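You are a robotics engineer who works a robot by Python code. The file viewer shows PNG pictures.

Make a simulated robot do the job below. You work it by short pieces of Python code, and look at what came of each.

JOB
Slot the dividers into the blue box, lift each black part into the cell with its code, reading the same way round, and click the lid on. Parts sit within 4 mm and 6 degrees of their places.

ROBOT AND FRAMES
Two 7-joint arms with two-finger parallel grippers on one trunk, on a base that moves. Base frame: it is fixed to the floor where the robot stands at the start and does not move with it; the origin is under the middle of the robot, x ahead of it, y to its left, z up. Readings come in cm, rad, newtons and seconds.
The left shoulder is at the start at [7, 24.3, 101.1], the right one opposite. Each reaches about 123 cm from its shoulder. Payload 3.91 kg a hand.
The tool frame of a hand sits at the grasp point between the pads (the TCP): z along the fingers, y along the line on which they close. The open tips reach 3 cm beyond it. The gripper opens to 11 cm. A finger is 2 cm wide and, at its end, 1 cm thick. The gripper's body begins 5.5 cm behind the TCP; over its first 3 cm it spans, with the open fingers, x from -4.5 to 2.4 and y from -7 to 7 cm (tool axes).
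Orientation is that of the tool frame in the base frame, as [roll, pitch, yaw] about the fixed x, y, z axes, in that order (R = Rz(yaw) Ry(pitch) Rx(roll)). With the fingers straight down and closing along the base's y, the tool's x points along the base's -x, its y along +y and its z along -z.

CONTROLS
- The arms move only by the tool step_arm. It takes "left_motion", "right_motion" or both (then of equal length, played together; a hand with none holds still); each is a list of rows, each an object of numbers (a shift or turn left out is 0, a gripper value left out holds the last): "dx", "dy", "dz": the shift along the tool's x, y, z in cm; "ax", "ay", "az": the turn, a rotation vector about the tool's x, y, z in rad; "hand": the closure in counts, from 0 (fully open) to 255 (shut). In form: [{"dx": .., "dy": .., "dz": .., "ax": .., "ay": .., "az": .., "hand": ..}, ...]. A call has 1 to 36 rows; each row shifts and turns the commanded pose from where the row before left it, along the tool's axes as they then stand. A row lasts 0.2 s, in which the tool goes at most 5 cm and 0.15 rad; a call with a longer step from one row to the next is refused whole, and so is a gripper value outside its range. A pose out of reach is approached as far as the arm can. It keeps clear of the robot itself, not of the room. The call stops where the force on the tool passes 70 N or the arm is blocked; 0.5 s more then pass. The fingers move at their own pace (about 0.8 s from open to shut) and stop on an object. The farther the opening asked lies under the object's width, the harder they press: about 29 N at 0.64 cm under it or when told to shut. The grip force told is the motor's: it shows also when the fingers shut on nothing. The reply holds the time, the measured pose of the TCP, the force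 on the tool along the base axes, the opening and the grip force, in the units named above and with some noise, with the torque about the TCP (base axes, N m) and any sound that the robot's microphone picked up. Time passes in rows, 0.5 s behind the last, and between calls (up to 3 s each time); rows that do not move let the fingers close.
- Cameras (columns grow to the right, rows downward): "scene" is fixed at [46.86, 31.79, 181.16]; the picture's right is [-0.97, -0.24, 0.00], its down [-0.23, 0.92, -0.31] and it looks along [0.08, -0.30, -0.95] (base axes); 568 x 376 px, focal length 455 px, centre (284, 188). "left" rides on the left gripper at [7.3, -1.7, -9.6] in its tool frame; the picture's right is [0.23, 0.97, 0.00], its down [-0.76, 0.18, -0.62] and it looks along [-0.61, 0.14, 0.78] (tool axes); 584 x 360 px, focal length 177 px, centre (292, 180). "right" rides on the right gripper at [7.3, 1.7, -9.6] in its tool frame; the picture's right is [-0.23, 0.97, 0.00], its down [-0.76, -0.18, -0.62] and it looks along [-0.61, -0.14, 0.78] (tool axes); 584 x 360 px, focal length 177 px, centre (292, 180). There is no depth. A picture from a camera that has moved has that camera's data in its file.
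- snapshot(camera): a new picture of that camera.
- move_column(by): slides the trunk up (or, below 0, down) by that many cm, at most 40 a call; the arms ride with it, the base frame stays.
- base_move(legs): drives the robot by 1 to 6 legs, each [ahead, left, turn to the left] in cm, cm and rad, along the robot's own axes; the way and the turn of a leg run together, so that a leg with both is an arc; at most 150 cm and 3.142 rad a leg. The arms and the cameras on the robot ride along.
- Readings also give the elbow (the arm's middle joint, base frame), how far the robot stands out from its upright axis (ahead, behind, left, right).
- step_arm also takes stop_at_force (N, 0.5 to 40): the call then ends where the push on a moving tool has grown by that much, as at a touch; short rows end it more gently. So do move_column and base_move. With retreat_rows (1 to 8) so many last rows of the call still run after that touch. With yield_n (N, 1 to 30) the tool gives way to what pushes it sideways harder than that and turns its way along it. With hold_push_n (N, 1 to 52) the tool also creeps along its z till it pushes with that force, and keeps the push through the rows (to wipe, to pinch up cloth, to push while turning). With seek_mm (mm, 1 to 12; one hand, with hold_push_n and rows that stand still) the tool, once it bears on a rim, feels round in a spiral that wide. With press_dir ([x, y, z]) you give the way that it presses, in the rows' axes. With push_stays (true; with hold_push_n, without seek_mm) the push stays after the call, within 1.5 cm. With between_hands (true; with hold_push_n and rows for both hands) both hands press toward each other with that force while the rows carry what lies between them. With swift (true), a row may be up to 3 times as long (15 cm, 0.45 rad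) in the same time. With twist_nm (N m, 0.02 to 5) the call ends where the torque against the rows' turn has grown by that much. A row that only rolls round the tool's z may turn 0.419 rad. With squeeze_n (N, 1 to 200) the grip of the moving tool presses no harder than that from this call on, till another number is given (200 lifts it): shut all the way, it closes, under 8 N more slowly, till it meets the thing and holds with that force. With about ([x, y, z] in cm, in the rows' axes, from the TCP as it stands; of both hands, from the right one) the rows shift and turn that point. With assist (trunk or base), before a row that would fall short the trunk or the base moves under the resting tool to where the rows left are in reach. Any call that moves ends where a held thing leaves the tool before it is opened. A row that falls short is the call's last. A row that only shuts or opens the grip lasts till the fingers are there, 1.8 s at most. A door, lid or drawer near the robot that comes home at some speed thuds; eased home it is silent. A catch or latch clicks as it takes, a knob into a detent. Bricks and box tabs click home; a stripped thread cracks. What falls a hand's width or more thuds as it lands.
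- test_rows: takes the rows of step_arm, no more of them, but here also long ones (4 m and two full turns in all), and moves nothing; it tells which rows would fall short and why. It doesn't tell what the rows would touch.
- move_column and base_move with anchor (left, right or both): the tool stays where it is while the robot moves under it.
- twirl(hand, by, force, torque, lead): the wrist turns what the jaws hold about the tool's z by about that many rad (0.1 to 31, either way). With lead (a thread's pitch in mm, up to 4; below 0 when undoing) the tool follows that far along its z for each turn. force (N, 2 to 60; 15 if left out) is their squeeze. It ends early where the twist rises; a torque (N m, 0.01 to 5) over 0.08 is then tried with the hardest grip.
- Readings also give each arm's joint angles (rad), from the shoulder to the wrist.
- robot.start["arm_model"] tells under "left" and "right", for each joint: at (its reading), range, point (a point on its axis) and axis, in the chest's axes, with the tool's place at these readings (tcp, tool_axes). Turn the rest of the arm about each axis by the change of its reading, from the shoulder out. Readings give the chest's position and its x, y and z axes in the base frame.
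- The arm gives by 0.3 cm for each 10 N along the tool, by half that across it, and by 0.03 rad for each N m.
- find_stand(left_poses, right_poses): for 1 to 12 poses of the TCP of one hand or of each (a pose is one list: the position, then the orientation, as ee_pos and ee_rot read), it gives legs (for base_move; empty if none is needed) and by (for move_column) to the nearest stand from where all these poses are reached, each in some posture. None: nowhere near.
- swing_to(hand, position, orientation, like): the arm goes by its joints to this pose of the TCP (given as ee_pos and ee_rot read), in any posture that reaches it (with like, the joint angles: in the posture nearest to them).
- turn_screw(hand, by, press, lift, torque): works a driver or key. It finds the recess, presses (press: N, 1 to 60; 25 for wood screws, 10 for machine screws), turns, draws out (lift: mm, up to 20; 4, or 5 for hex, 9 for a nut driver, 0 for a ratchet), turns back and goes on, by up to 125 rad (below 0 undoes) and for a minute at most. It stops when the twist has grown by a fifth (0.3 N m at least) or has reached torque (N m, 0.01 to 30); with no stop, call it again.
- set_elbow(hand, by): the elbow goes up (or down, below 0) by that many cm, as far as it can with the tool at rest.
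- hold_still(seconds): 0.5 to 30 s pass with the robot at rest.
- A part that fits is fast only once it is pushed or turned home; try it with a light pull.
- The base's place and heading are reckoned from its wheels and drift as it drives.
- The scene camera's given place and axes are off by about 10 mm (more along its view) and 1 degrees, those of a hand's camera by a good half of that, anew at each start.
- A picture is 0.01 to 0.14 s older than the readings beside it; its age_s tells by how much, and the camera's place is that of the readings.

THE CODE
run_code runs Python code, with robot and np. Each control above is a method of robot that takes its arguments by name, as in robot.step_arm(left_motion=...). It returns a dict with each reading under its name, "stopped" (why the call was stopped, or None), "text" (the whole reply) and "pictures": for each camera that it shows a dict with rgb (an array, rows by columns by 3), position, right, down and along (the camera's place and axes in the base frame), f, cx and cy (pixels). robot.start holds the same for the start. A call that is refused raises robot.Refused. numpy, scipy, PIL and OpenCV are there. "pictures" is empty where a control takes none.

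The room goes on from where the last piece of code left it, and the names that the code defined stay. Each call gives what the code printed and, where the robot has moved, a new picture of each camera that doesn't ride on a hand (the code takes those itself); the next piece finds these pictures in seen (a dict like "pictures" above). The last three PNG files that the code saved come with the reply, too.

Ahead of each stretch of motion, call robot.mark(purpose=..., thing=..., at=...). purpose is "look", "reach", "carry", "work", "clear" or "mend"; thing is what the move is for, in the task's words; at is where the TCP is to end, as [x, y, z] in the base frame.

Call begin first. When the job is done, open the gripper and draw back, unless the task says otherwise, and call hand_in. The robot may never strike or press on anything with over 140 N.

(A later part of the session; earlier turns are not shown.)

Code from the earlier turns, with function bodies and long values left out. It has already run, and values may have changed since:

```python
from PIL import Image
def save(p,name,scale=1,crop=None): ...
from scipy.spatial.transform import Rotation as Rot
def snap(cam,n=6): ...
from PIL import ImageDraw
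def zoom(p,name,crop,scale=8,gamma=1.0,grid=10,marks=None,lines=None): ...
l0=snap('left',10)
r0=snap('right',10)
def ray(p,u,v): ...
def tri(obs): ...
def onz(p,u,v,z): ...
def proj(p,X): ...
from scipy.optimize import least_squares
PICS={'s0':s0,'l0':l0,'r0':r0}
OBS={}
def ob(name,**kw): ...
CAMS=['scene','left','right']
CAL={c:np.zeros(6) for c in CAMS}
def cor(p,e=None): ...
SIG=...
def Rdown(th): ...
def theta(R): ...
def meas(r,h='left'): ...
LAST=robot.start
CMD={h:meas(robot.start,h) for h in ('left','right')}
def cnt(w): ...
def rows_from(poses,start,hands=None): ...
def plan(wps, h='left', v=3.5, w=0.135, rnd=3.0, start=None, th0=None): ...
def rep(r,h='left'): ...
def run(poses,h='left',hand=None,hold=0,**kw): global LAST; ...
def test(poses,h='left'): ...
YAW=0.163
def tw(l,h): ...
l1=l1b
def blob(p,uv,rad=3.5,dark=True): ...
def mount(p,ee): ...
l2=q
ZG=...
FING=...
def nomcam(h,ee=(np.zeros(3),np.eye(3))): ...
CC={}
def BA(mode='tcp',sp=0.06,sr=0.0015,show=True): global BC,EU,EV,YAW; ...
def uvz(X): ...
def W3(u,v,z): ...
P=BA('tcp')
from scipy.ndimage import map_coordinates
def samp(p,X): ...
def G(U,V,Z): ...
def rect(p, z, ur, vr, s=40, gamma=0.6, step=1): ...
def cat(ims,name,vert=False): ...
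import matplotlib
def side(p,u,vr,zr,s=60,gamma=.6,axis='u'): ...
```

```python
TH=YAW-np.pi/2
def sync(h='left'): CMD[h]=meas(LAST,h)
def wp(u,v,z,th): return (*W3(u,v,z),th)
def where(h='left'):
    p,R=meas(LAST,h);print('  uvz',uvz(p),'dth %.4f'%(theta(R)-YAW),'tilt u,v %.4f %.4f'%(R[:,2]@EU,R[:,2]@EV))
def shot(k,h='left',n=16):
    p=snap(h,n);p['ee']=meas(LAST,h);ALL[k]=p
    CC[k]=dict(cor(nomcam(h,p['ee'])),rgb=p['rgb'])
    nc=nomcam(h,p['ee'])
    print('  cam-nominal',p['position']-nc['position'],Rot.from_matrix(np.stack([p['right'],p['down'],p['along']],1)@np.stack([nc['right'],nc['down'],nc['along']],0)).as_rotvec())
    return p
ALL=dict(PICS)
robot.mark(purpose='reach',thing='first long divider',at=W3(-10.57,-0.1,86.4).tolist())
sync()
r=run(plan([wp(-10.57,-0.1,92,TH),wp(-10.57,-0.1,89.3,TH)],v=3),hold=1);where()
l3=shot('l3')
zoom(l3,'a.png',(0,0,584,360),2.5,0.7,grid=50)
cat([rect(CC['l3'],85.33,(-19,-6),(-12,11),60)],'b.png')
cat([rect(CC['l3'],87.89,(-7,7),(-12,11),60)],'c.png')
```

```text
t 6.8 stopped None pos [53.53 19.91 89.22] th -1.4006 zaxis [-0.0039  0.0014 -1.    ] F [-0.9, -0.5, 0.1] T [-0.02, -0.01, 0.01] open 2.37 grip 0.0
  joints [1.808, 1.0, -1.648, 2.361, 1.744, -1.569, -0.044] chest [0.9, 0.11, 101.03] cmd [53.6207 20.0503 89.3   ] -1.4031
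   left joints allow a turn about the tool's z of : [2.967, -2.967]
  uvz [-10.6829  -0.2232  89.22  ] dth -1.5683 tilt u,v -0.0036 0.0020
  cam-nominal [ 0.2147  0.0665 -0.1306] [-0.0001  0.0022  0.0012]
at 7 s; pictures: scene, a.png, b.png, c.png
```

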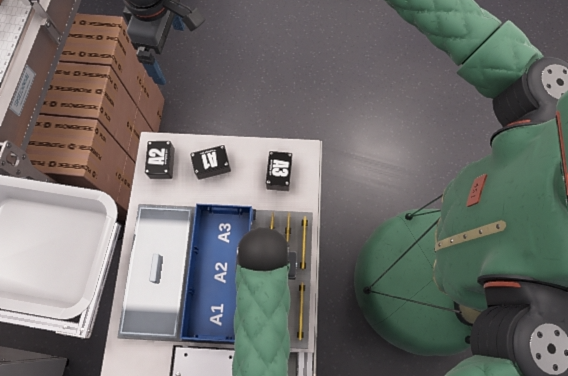

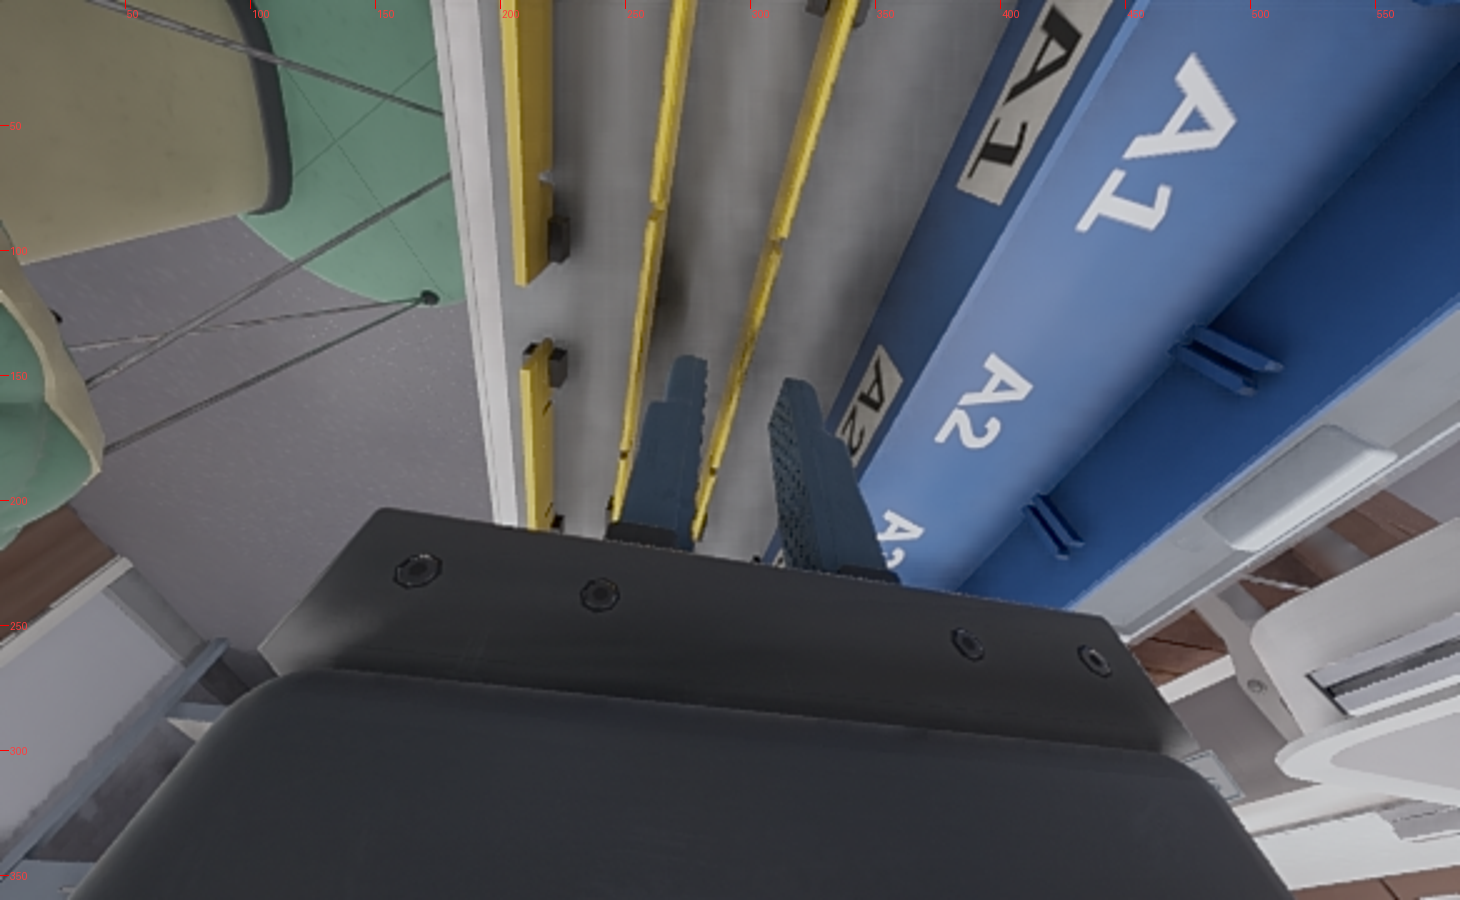

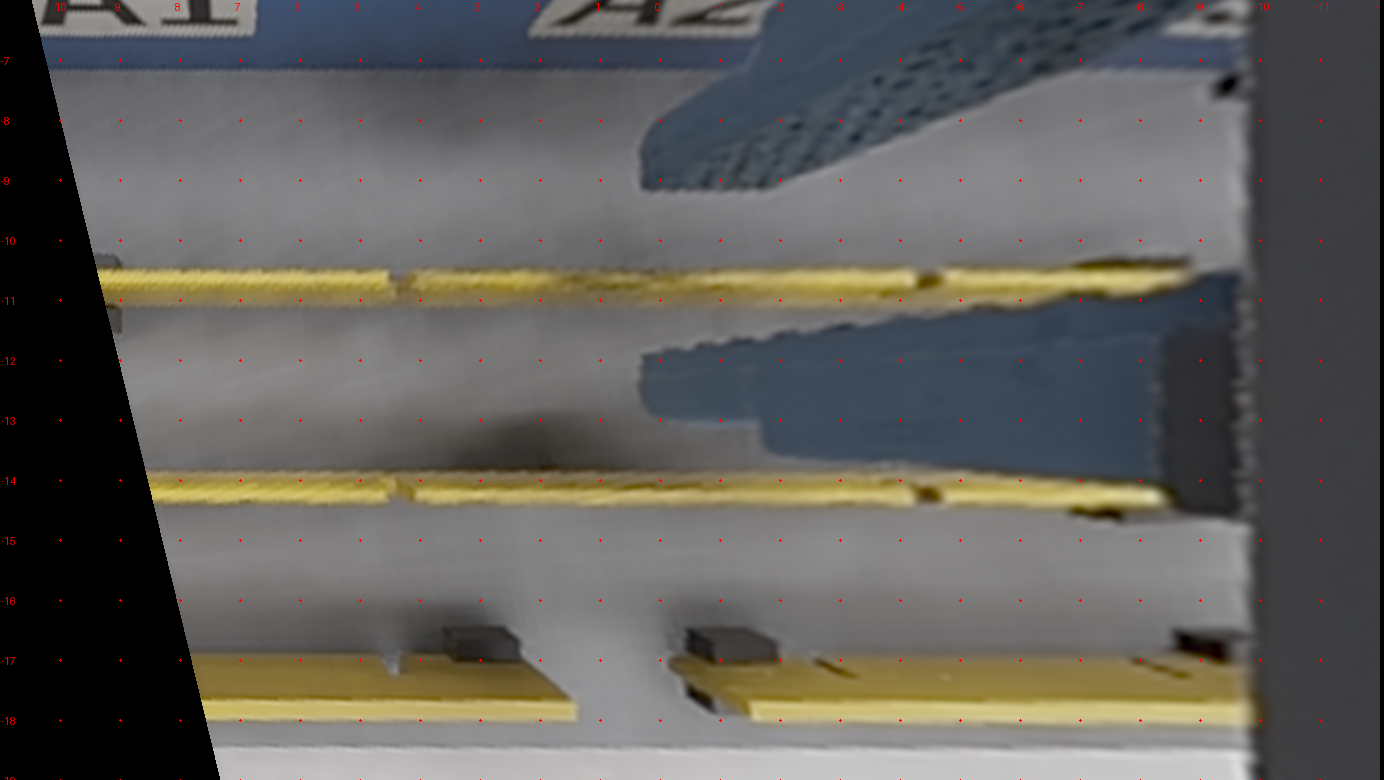

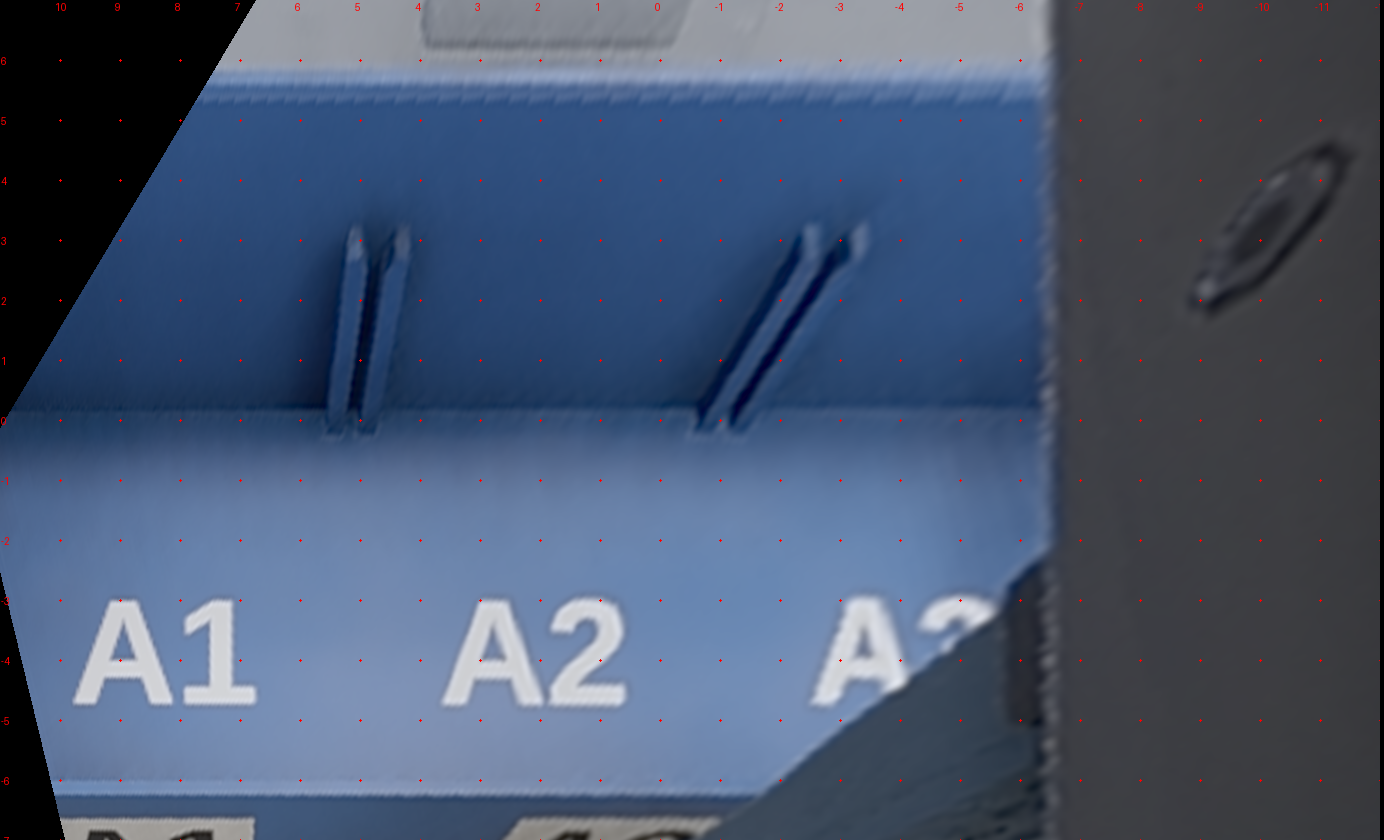

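```python
def obr(name,k,u,v,z): ob(name,**{k:tuple(proj(CC[k],W3(u,v,z)))})
PICS['l3']=l3
obr('L1n1','l3',-10.65,4.33,85.33);obr('L1n3','l3',-10.62,-4.47,85.33);obr('L2n1','l3',-14.22,4.31,85.33);obr('L2n3','l3',-14.23,-4.47,85.33)
obr('S2e3','l3',-17.83,1.38,85.33);obr('S1e1','l3',-17.85,-1.52,85.33)
ob('tA1',l3=blob(l3,tuple(proj(CC['l3'],P['tA1'])),6),l0=blob(l0,(247.2,35.4),1.8));ob('tA2',l3=blob(l3,(401,153.5),4))
print(OBS['tA1'],proj(CC['l3'],P['tA1']),OBS['tA2'],proj(CC['l3'],P['tA2']))
def rlog():
    q=snap('right',1);print('  R',q['position'],q['right'],q['along'],LAST['right_ee_pos'],LAST['right_ee_rot'])
rlog()
sync()
ps=plan([wp(-10.64,-0.08,86.35,TH)],v=1.5)
r=run(ps,hand=[None]*len(ps)+[255,255,255],hold=3);where();rlog()
l4=shot('l4')
zoom(l4,'a.png',(0,0,584,360),2.5,0.7,grid=50)
cat([rect(CC['l4'],85.33,(-19,-6),(-9,9),80)],'b.png')
```

```text
{'l2': (np.float64(357.70685218735116), np.float64(87.82382099091902)), 'l1': (np.float64(286.0814862776223), np.float64(105.21799156188646)), 'l0': (np.float64(247.2054934864869), np.float64(35.36780036194493)), 'l3': (np.float64(478.14166792181766), np.float64(48.9600070288453))} [480.9889  48.5301] {'l2': (np.float64(331.90119438852236), np.float64(148.89926474683895)), 'l1': (np.float64(262.3834801061008), np.float64(143.26125198938993)), 'l0': (np.float64(199.9211405186063), np.float64(31.391511433737964)), 'l3': (np.float64(401.1378664189927), np.float64(154.8853758289746))} [403.3102 155.1712]
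  R [ 72.32 -10.69 122.42] [ 0.2277  0.9737 -0.0029] [ 0.6059 -0.144  -0.7825] [79.49, -12.35, 113.0] [-3.14, -0.002, 3.141]
t 8.9 stopped None pos [53.87 20.16 86.37] th -1.4056 zaxis [-0.0014 -0.0012 -1.    ] F [-2.5, -0.1, 0.7] T [0.0, 0.06, 0.08] open 0.22 grip 29.1
  joints [1.765, 1.005, -1.667, 2.368, 1.682, -1.545, -0.049] chest [0.86, 0.08, 101.03] cmd [53.5484 20.0583 86.35  ] -1.4031
   left_mean force : [-1.67, -0.56, 0.49]
   right_mean force : [-0.42, -0.2, -0.21]
   left joints allow a turn about the tool's z of : [2.793, -2.967]
  uvz [-10.3059  -0.0334  86.37  ] dth -1.5733 tilt u,v -0.0016 -0.0010
  R [ 72.31 -10.73 122.41] [ 0.2278  0.9737 -0.0026] [ 0.6058 -0.1438 -0.7825] [79.48, -12.39, 112.99] [-3.14, -0.002, 3.141]
  cam-nominal [ 0.1039 -0.103  -0.0954] [ 0.0022 -0.0019 -0.0001]
at 9 s; pictures: scene, a.png, b.png
```

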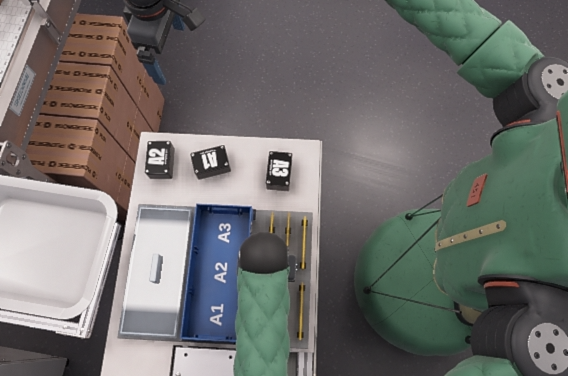

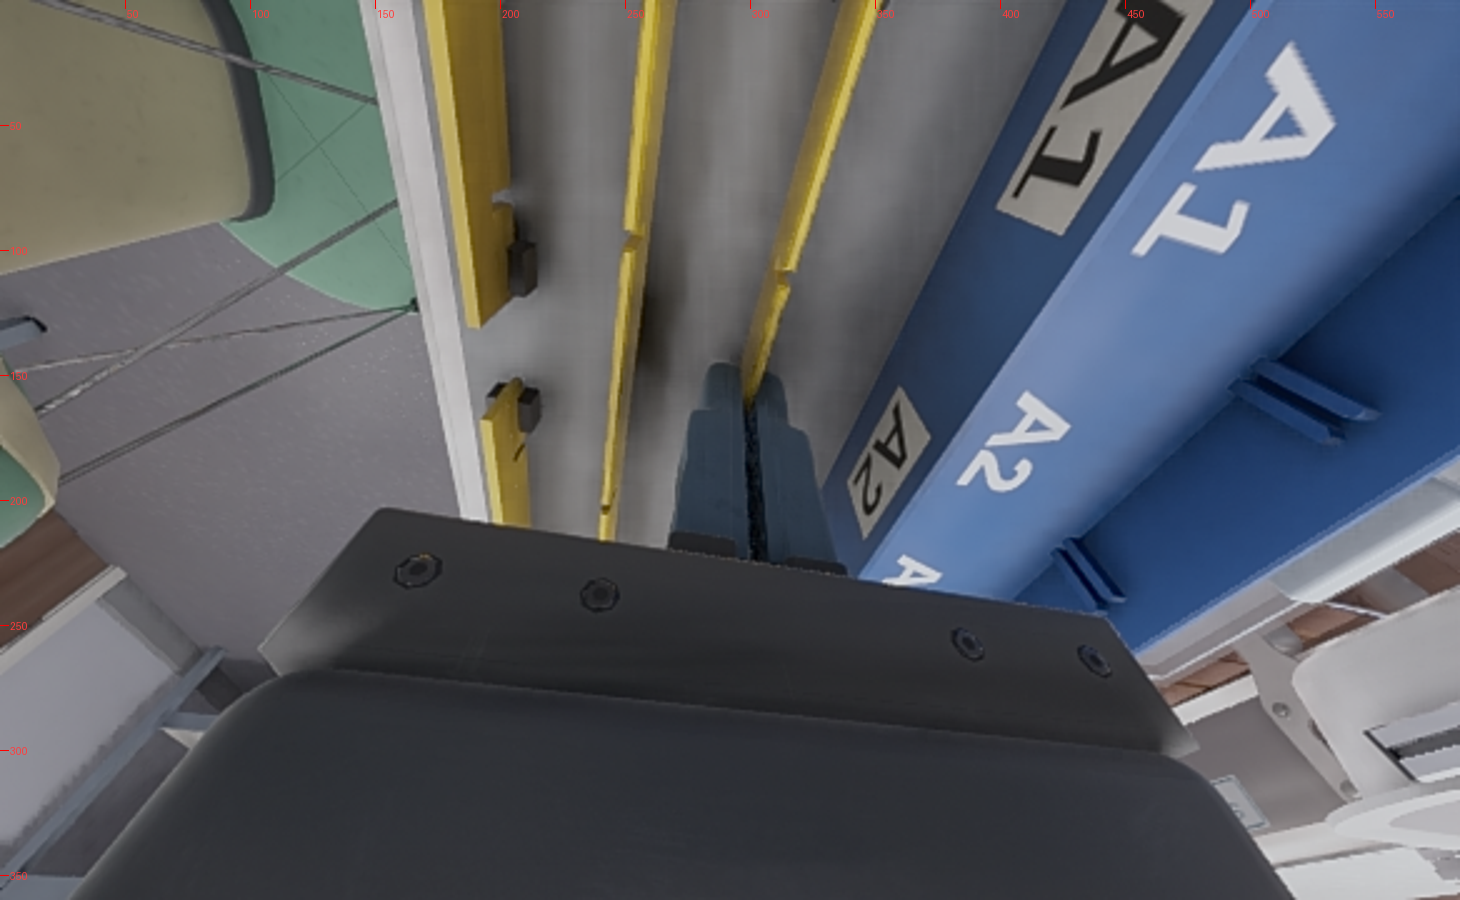

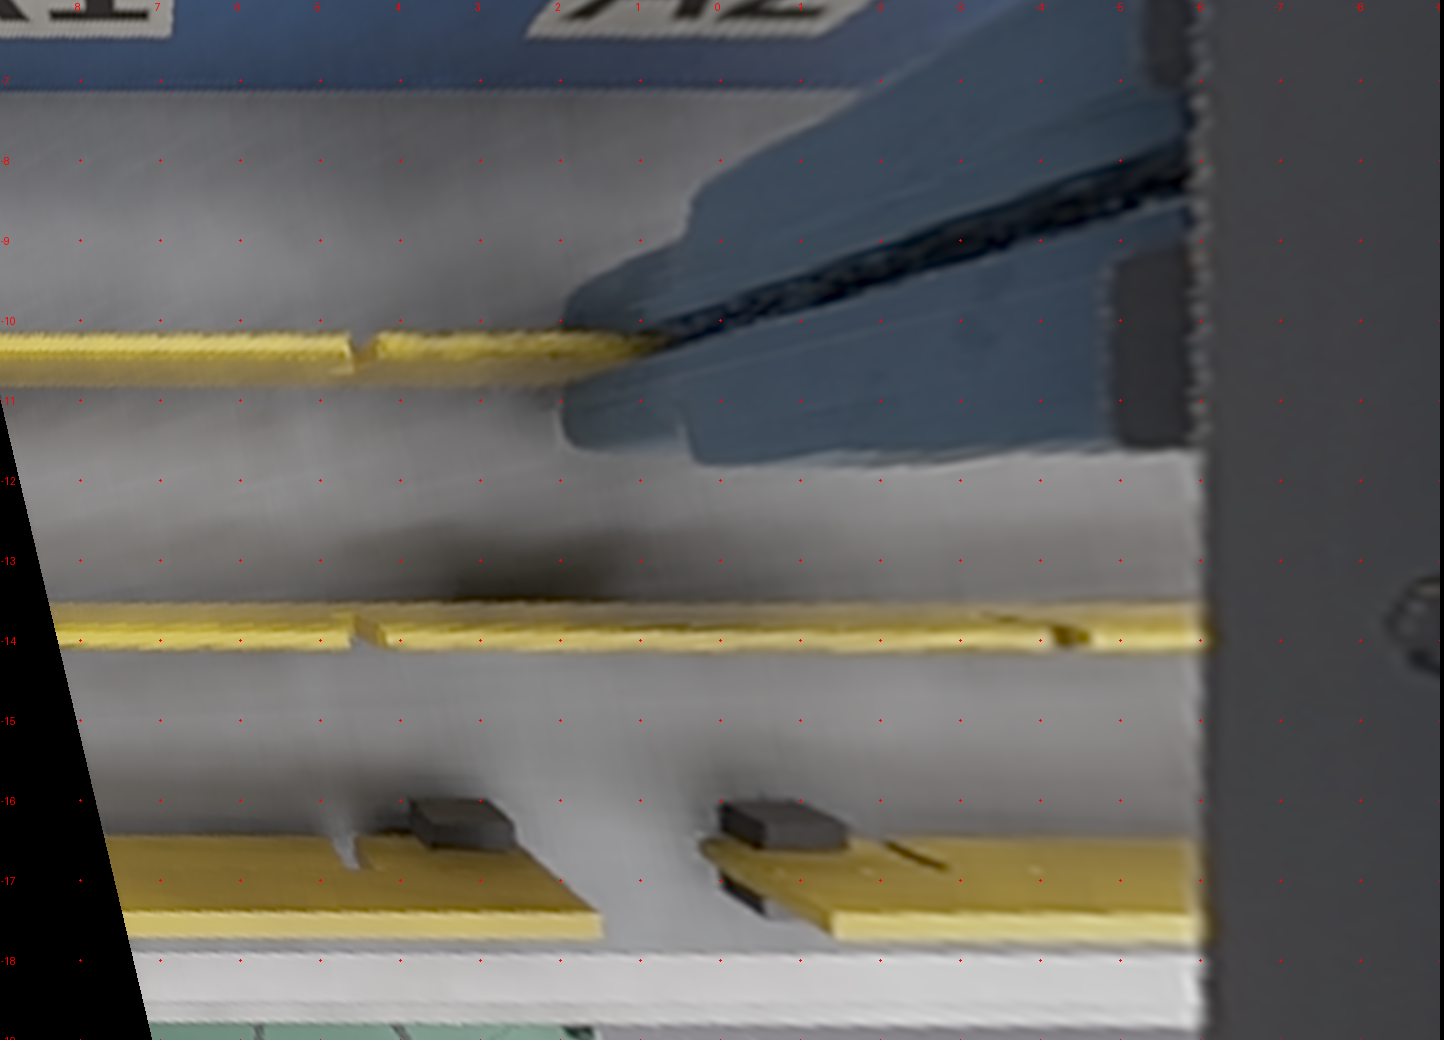

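```python
q=snap('right',16)
for uv in [(322.7,13.5),(369.4,34.7),(346,55.8),(375.7,79.7)]: print(np.array(blob(q,uv,3,False))-blob(r0,uv,3,False))
print(LAST['robot x, y, heading'],LAST['chest axes'])
cat([rect(CC[k],83.3,(-3,3),(-13,13),50,1.0) for k in ['s0','l0','l1','l3','l4']],'a.png',True)
cat([side(CC[k],5.5,(-8,8),(82,89),70) for k in ['l2','l3','l4']],'b.png',True)
```

```text
[0.1417 0.3702]
[0.2394 0.1789]
[0.2729 0.3179]
[0.2444 0.5964]
[-0.25, 0.17, -0.004] [[1.0, 0.0, -0.0092], [0.0, 1.0, -0.0011], [0.0092, 0.0011, 1.0]]
at 9 s; pictures: a.png, b.png
```

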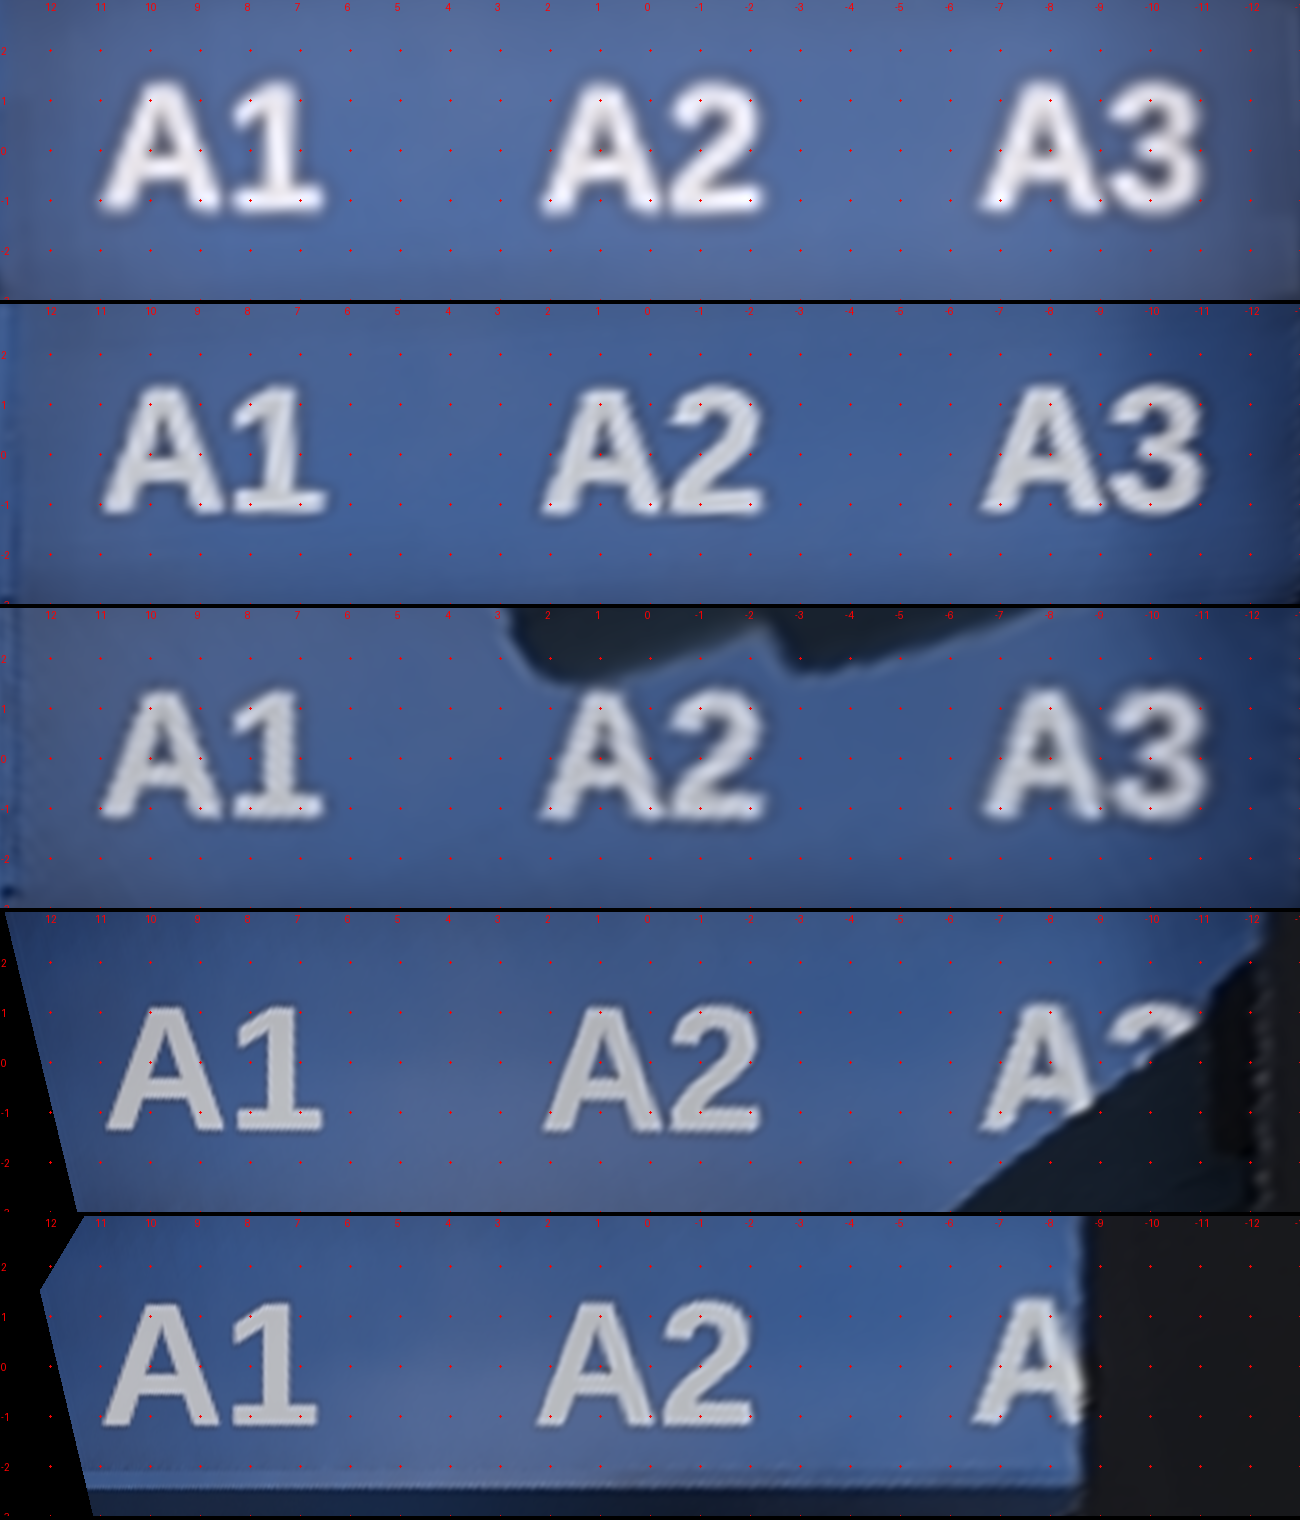

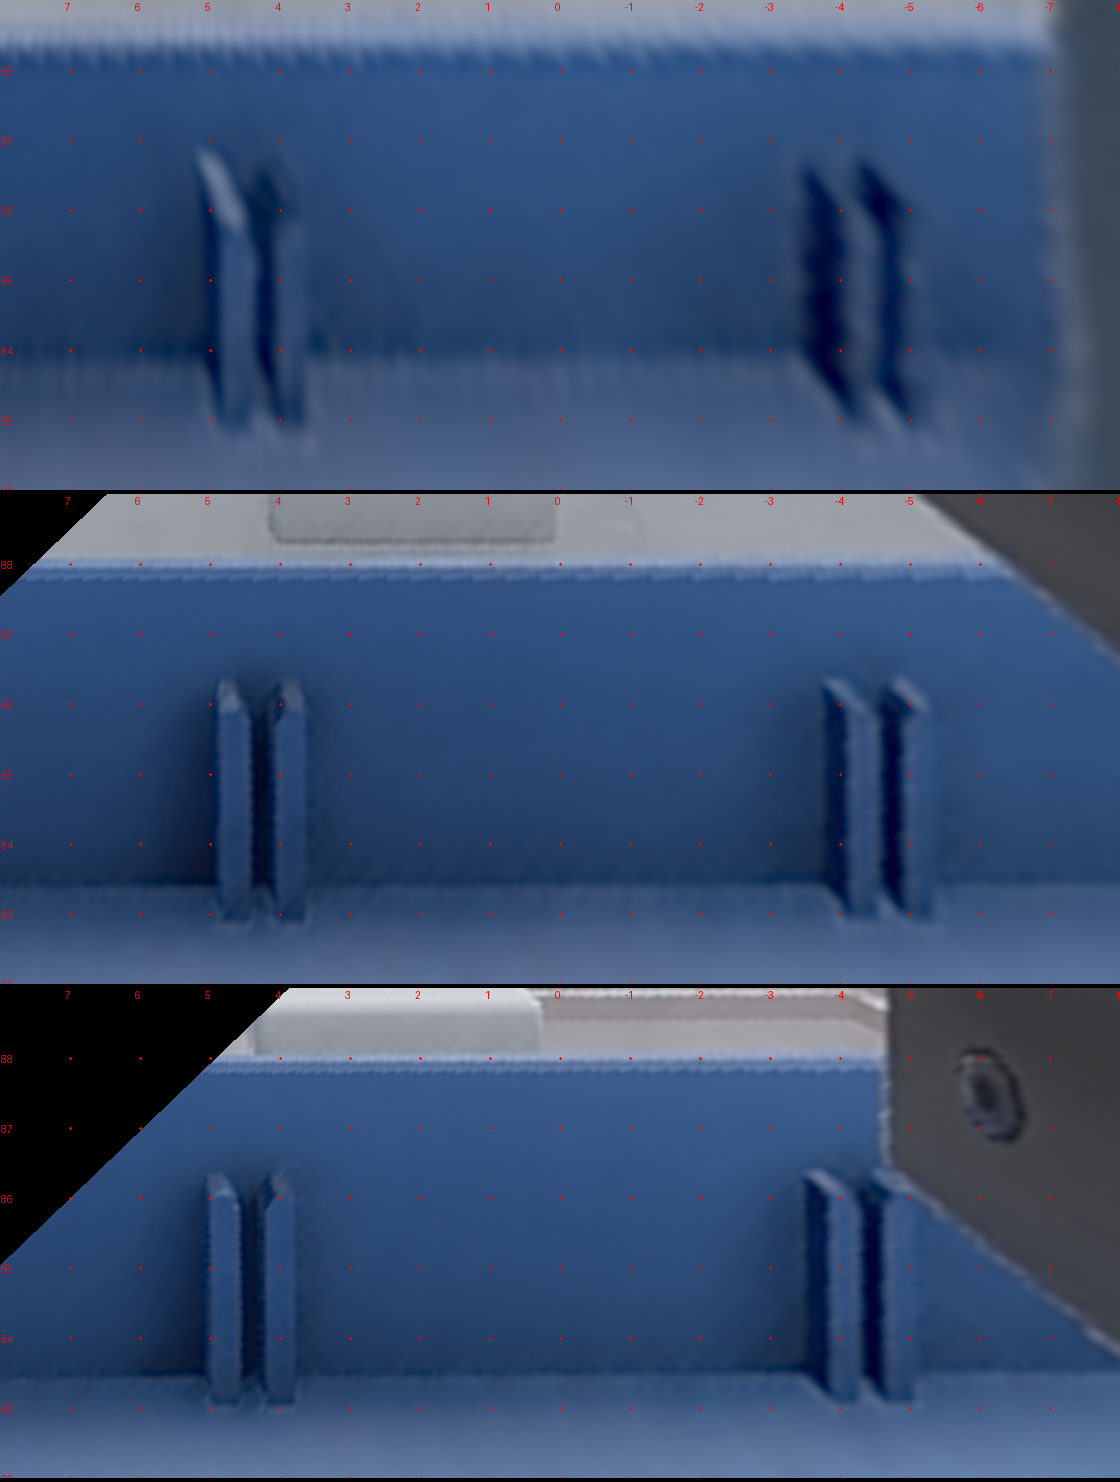

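```python
from scipy.ndimage import gaussian_filter
# template from l3 on the floor plane, in box coordinates
GU,GV=np.meshgrid(np.arange(-2.5,2.5,.04),np.arange(-13,13,.04),indexing='ij')
def whiten(a): return a[...,0]
t3=whiten(samp(CC['l3'],G(GU,GV,83.3)));t3=np.clip((t3-105)/60,0,1)
tl=np.clip((whiten(samp(CC['l0'],G(GU+.18,GV,83.3)))-125)/30,0,1)
TPL=np.where(GV>-5,t3,tl)
GL={'gA1':(9.7,1.3),'g1':(7.4,1.1),'gA2':(0.95,1.3),'g2':(-1.35,1.1),'gA3':(-7.85,1.3),'g3':(-10.2,1.1)}
GLW={n:W3(-.12,v,83.3) for n,(v,w) in GL.items()}
def glyphs(k,which=None,thr=.93):
    p=CC[k];out={}
    for n,(v,w) in GL.items():
        if which and n not in which: continue
        X0=P.get(n,GLW[n]);uv=proj(p,X0)
        if not(8<uv[0]<p['cx']*2-8 and 8<uv[1]<p['cy']*2-8) or (X0-p['position'])@p['along']<1: continue
        pxcm=np.linalg.norm(proj(p,X0+EV)-uv)
        m=(abs(GV-v)<w)&(abs(GU+.12)<1.55)
        t=gaussian_filter(TPL,.55/pxcm/.04)[m][::3];t=t-t.mean();t/=np.linalg.norm(t)
        D=(GU[m][::3]+.12)[:,None]*EU+(GV[m][::3]-v)[:,None]*EV
        img=np.asarray(p['rgb'],float)[...,0]
        def sc_(d):
            q=proj(p,X0+D+d[0]*EU+d[1]*EV);a=map_coordinates(img,[q[:,1]-.5,q[:,0]-.5],order=1);a=a-a.mean();return -(a@t)/(np.linalg.norm(a)+1e-6)
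        g=min(((a,b) for a in np.arange(-.6,.61,.2) for b in np.arange(-.6,.61,.2)),key=sc_)
        from scipy.optimize import minimize
        s=minimize(sc_,g,method='Nelder-Mead',options=dict(xatol=.002,fatol=1e-5,initial_simplex=np.array(g)+np.array([[0,0],[.08,0],[0,.08]])))
        out[n]=(s.x.round(2).tolist(),round(-s.fun,3))
        if -s.fun>thr: ob(n,**{k:tuple(proj(p,X0+s.x[0]*EU+s.x[1]*EV))})
    print(k,out)
PICS['l4']=l4
for k in ['s0','l0','l1','l2','l3','l4']: glyphs(k)
obr('L1n1','l4',-10.3,4.45,85.33);obr('L2n1','l4',-13.94,4.44,85.33);obr('L2n3','l4',-14.0,-4.38,85.33)
obr('S2e3','l4',-17.55,1.49,85.33);obr('S1e1','l4',-17.57,-1.42,85.33)
OBS.pop('tA1');OBS.pop('tA2');ZG[-1]=list(GL)
for k,a,b in [('l2',(4.2,82.85),(-4.85,82.9)),('l3',(4.27,82.93),(-4.72,82.95)),('l4',(4.42,83.03),(-4.47,83.08))]:
    obr('sF1',k,5.5,*a)
    if k!='l2': obr('sF3',k,5.5,*b)
ZG[-1]+=['sF1','sF3']
P=BA('tcp',sp=.15,show=False)
P=BA('cam',sp=.15)
```

```text
s0 {'gA1': ([0.19, 0.06], np.float64(0.982)), 'g1': ([0.18, 0.04], np.float64(0.985)), 'gA2': ([0.18, 0.01], np.float64(0.986)), 'g2': ([0.17, 0.01], np.float64(0.985)), 'gA3': ([0.13, 0.02], np.float64(0.992)), 'g3': ([0.14, 0.03], np.float64(0.984))}
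l0 {'gA1': ([0.22, 0.04], np.float64(0.984)), 'g1': ([0.21, 0.03], np.float64(0.984)), 'gA2': ([0.21, -0.01], np.float64(0.987)), 'g2': ([0.2, -0.01], np.float64(0.988)), 'gA3': ([0.18, 0.0], np.float64(0.994)), 'g3': ([0.18, 0.0], np.float64(0.983))}
l1 {'gA1': ([0.21, 0.06], np.float64(0.985)), 'g1': ([0.2, 0.04], np.float64(0.988)), 'gA2': ([0.19, -0.0], np.float64(0.984)), 'g2': ([0.19, -0.02], np.float64(0.988)), 'gA3': ([0.17, -0.03], np.float64(0.99)), 'g3': ([0.16, -0.03], np.float64(0.979))}
l2 {'gA1': ([0.18, 0.07], np.float64(0.991)), 'g1': ([0.18, 0.06], np.float64(0.994)), 'gA2': ([0.2, 0.03], np.float64(0.969)), 'g2': ([0.24, 0.02], np.float64(0.248)), 'gA3': ([-0.54, -0.32], np.float64(0.272)), 'g3': ([0.1, -0.1], np.float64(0.524))}
l3 {'gA1': ([0.0, 0.0], np.float64(0.989)), 'g1': ([-0.0, -0.0], np.float64(0.993)), 'gA2': ([-0.0, 0.0], np.float64(0.99)), 'g2': ([-0.0, -0.0], np.float64(0.993)), 'gA3': ([0.02, 0.03], np.float64(0.884)), 'g3': ([0.05, 0.06], np.float64(0.267))}
l4 {'gA1': ([0.16, 0.08], np.float64(0.99)), 'g1': ([0.16, 0.1], np.float64(0.993)), 'gA2': ([0.18, 0.14], np.float64(0.988)), 'g2': ([0.18, 0.15], np.float64(0.991)), 'gA3': ([0.19, 0.22], np.float64(0.935)), 'g3': ([-0.5, 0.25], np.float64(0.187))}
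tcp cost 56.84634614140167 {'scene': array([-0.2101, -0.4158, -1.3995,  0.0031,  0.0013,  0.0268]), 'left': array([-0.3451, -0.1766, -0.0425, -0.0003,  0.0028, -0.0039]), 'right': array([ 0.0371,  0.5211,  0.0834, -0.0005,  0.0035, -0.0024])} [-0.0408  0.0886  0.014 ]
{'l0': array([-0.041 ,  0.0072,  0.0035, -0.0009,  0.0002, -0.0002]), 'r0': array([-0.093 , -0.093 , -0.006 ,  0.0002,  0.0001, -0.0003]), 'l1': array([ 0.0599, -0.1515,  0.0963, -0.0009, -0.0011,  0.0015]), 'l2': array([ 0.0726,  0.0076, -0.0572,  0.0009,  0.0007, -0.0015]), 'l3': array([ 0.1369,  0.01  , -0.0408,  0.0002, -0.0008, -0.0009]), 'l4': array([-0.1868,  0.0611, -0.0466,  0.0005,  0.0019,  0.0009])}
box [64.0472 21.9161 87.8224] 0.16657360780219266
cam cost 53.86149771879273 {'scene': array([-0.2203, -0.5725, -1.4315,  0.0018, -0.0006,  0.0271]), 'left': array([-0.3561, -0.1908, -0.0364, -0.0011,  0.0036, -0.0042]), 'right': array([ 0.0046,  0.5322,  0.0704, -0.    ,  0.0052, -0.0013])} [-0.0408  0.0892  0.0143]
{'l0': array([-0.0343, -0.0877,  0.0743, -0.0003,  0.001 , -0.0003]), 'r0': array([-0.1034, -0.0532, -0.0759,  0.0002,  0.0001, -0.0002]), 'l1': array([ 0.1005, -0.0796, -0.0051, -0.0007,  0.0001,  0.0005]), 'l2': array([ 0.0345,  0.0499, -0.0141,  0.0003, -0.0008, -0.0018]), 'l3': array([ 0.1328,  0.047 , -0.0165,  0.0001, -0.0008,  0.0007]), 'l4': array([-0.0652, -0.019 , -0.0365,  0.0006,  0.0012,  0.0001])}
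box [64.2877 21.9257 87.6524] 0.16675878428491187
A2a [ 18.94 -28.55  85.92] {}
A2b [ 14.66 -28.8   85.92] {}
A2c [ 18.54 -21.61  85.92] {}
A2d [ 14.26 -21.83  85.92] {}
A1a [  8.63 -26.13  85.93] {}
A1b [  2.02 -28.31  85.93] {}
A1c [  7.29 -22.07  85.92] {}
A1d [  0.67 -24.21  85.92] {}
lidF3 [ 19.6  -13.47  83.48] {'l0': [0.0, 0.7]}
lidN3 [  8.4  -13.46  83.47] {'l0': [-1.6, -0.3]}
lidN1 [ 8.34 13.49 83.48] {'l0': [-0.7, -0.1]}
boxF3 [  6.03 -14.01  87.65] {}
boxF1 [ 6.1  13.98 87.65] {}
h1 [ 5.98 17.18 81.15] {}
h2 [-3.44 17.17 81.15] {}
tab [ 22.87 -33.1   81.87] {}
h3 [ 5.99 25.18 81.15] {}
boxN1 [-6.1  13.99 87.65] {'s0': [-0.5, -0.2]}
boxN3 [ -6.03 -13.95  87.65] {}
tabN [-21.21 -32.9   81.87] {}
lidF1 [19.44 13.53 83.48] {'l0': [-0.8, 0.2]}
L1n1 [-10.54   4.34  85.08] {'s0': [-0.2, 0.5], 'l4': [-0.8, -0.2]}
L1n3 [-10.54  -4.53  85.08] {}
L2n1 [-14.17   4.33  85.08] {}
L2n3 [-14.18  -4.54  85.08] {}
A3c [ -9.17 -20.35  85.92] {}
A3d [-13.43 -20.28  85.92] {}
L1e1 [-10.63  13.66  85.08] {}
L2e1 [-14.22  13.66  85.08] {}
L2e3 [-14.16 -13.81  85.08] {}
L1e3 [-10.58 -13.79  85.08] {}
S2e1 [-17.82  12.97  85.1 ] {}
S2e3 [-17.8    1.36  85.1 ] {'l1': [-0.1, -0.6]}
S1e1 [-17.82  -1.56  85.09] {}
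S1e3 [-17.78 -13.08  85.09] {}
plF1 [20.38 14.67 82.45] {}
plN3 [-19.57 -14.74  82.45] {'l1': [0.1, -0.6]}
gA1 [ 0.08  9.78 82.98] {}
g1 [ 0.08  7.45 82.98] {}
gA2 [ 0.08  0.93 82.99] {}
g2 [ 0.08 -1.39 82.99] {}
gA3 [ 0.06 -7.9  82.99] {}
g3 [  0.05 -10.25  82.99] {}
sF1 [ 5.3   4.37 82.99] {}
sF3 [ 5.33 -4.52 82.99] {}
at 9 s; pictures: none, as the robot has not moved
```

```python
P=BA('tcp',sp=.12,show=False);TH=YAW-np.pi/2
def true_tcp(k):
    c=CC[k];h=c['cam'];m=cor(nomcam(h))
    Rm=np.stack([m['right'],m['down'],m['along']],1);Rc=np.stack([c['right'],c['down'],c['along']],1)
    R=Rc@Rm.T;return c['position']-R@m['position'],R
def tt(k):
    p,R=true_tcp(k);print(' true',k,uvz(p),'dth %.4f'%(theta(R)-YAW),'tilt u,v %.4f %.4f'%(R[:,2]@EU,R[:,2]@EV),' read',uvz(ALL[k]['ee'][0]))
    return p,R
def pnp(k,sp=.12,sr=.0015):
    B=nomcam(ALL[k]['cam'],ALL[k]['ee']);ns=[n for n in OBS if k in OBS[n] and n in P]
    X=np.array([P[n] for n in ns]);uv=np.array([OBS[n][k] for n in ns]);h=B['cam']
    s=least_squares(lambda e:np.r_[e/([sp]*3+[sr]*3),((proj(cor(B,CAL[h]+e),X)-uv)/.25).ravel()],np.zeros(6),loss='soft_l1',x_scale='jac')
    CC[k]=dict(cor(B,CAL[h]+s.x),rgb=ALL[k]['rgb']);print(' pnp',k,len(ns),round(s.cost,2),s.x);return tt(k)
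p4,R4=tt('l4')
for n in ['L1n1','L1n3','L1e1','L1e3','sF1','sF3','plF1','boxF1']: print(n,uvz(P[n]),R4.T@(P[n]-p4))
robot.mark(purpose='carry',thing='first long divider',at=W3(3.12,-0.1,86.9).tolist())
sync();u,v,z=uvz(CMD['left'][0])
r=run(plan([wp(u-.1,v,88,TH),wp(u-.1,v,94.3,TH),wp(3.12,-.1,94.3,TH),wp(3.12,-.1,92.4,TH)],v=2.5,rnd=2),hold=1);where()
l5=shot('l5');glyphs('l5');pnp('l5')
zoom(l5,'a.png',(0,0,584,360),2.5,0.7,grid=50)
s5=snap('scene',4);zoom(s5,'b.png',(150,180,330,360),7,0.7)
```

```text
tcp cost 57.890387426020226 {'scene': array([-0.1827, -0.4419, -1.4156,  0.0029,  0.001 ,  0.0265]), 'left': array([-0.3499, -0.1753, -0.0489, -0.0002,  0.0032, -0.0041]), 'right': array([ 0.0441,  0.526 ,  0.0807, -0.0001,  0.0031, -0.0029])} [-0.0402  0.0904  0.0146]
{'l0': array([-0.0331,  0.0077, -0.0032, -0.0009,  0.0001, -0.0002]), 'r0': array([-0.0747, -0.0664, -0.0047,  0.0002,  0.    , -0.0004]), 'l1': array([ 0.0499, -0.1512,  0.09  , -0.0008, -0.0011,  0.0015]), 'l2': array([ 0.0613,  0.0059, -0.0523,  0.001 ,  0.0008, -0.0015]), 'l3': array([ 0.1271,  0.0067, -0.0302,  0.0002, -0.0007, -0.0009]), 'l4': array([-0.193 ,  0.0568, -0.0367,  0.0005,  0.0018,  0.0009])}
box [64.0437 21.9161 87.8161] 0.16694369553377397
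 true l4 [-10.4868  -0.0959  86.4313] dth -1.5721 tilt u,v 0.0002 -0.0001  read [-10.3241  -0.0411  86.37  ]
L1n1 [-10.5175   4.334   85.2674] [ 4.4299 -0.0368  1.1636]
L1n3 [-10.5261  -4.5088  85.2672] [-4.4129 -0.0337  1.1643]
L1e1 [-10.6096  13.6322  85.2677] [13.728  -0.1411  1.1627]
L1e3 [-10.558  -13.7544  85.2682] [-13.6585  -0.0535   1.1639]
sF1 [ 5.2736  4.3536 83.1651] [ 4.4704 15.7539  3.2692]
sF3 [ 5.3093 -4.5136 83.1648] [-4.3967 15.8012  3.27  ]
plF1 [20.3108 14.6144 82.6024] [14.751  30.7774  3.8343]
boxF1 [ 6.0826 13.9379 87.8164] [14.0556 16.5512 -1.3826]
t 11.5 stopped None pos [66.91 22.17 92.41] th -1.4086 zaxis [-0.0006 -0.0001 -1.    ] F [-0.2, 0.6, -0.4] T [-0.03, 0.02, -0.03] open 0.22 grip 29.1
  joints [1.81, 0.934, -1.637, 2.063, 1.745, -1.611, -0.281] chest [0.96, 0.06, 101.06] cmd [67.1369 22.3359 92.4   ] -1.4039
   left joints allow a turn about the tool's z of : [2.618, -3.316]
  uvz [ 2.8687 -0.2259 92.41  ] dth -1.5755 tilt u,v -0.0006 0.0000
  cam-nominal [ 0.181  -0.0306 -0.141 ] [ 0.0002 -0.0023  0.0009]
l5 {'g1': ([-0.05, -0.01], np.float64(0.992)), 'gA2': ([-0.06, -0.02], np.float64(0.993)), 'g2': ([-0.07, -0.02], np.float64(0.992)), 'gA3': ([-0.09, -0.04], np.float64(0.988)), 'g3': ([-0.08, -0.05], np.float64(0.978))}
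 pnp l5 5 0.55 [ 0.056  -0.0118  0.0201  0.0002  0.0007 -0.0005]
 true l5 [ 2.9313 -0.2129 92.3855] dth -1.5748 tilt u,v -0.0004 0.0002  read [ 2.8687 -0.2259 92.41  ]
at 12 s; pictures: scene, a.png, b.png
```

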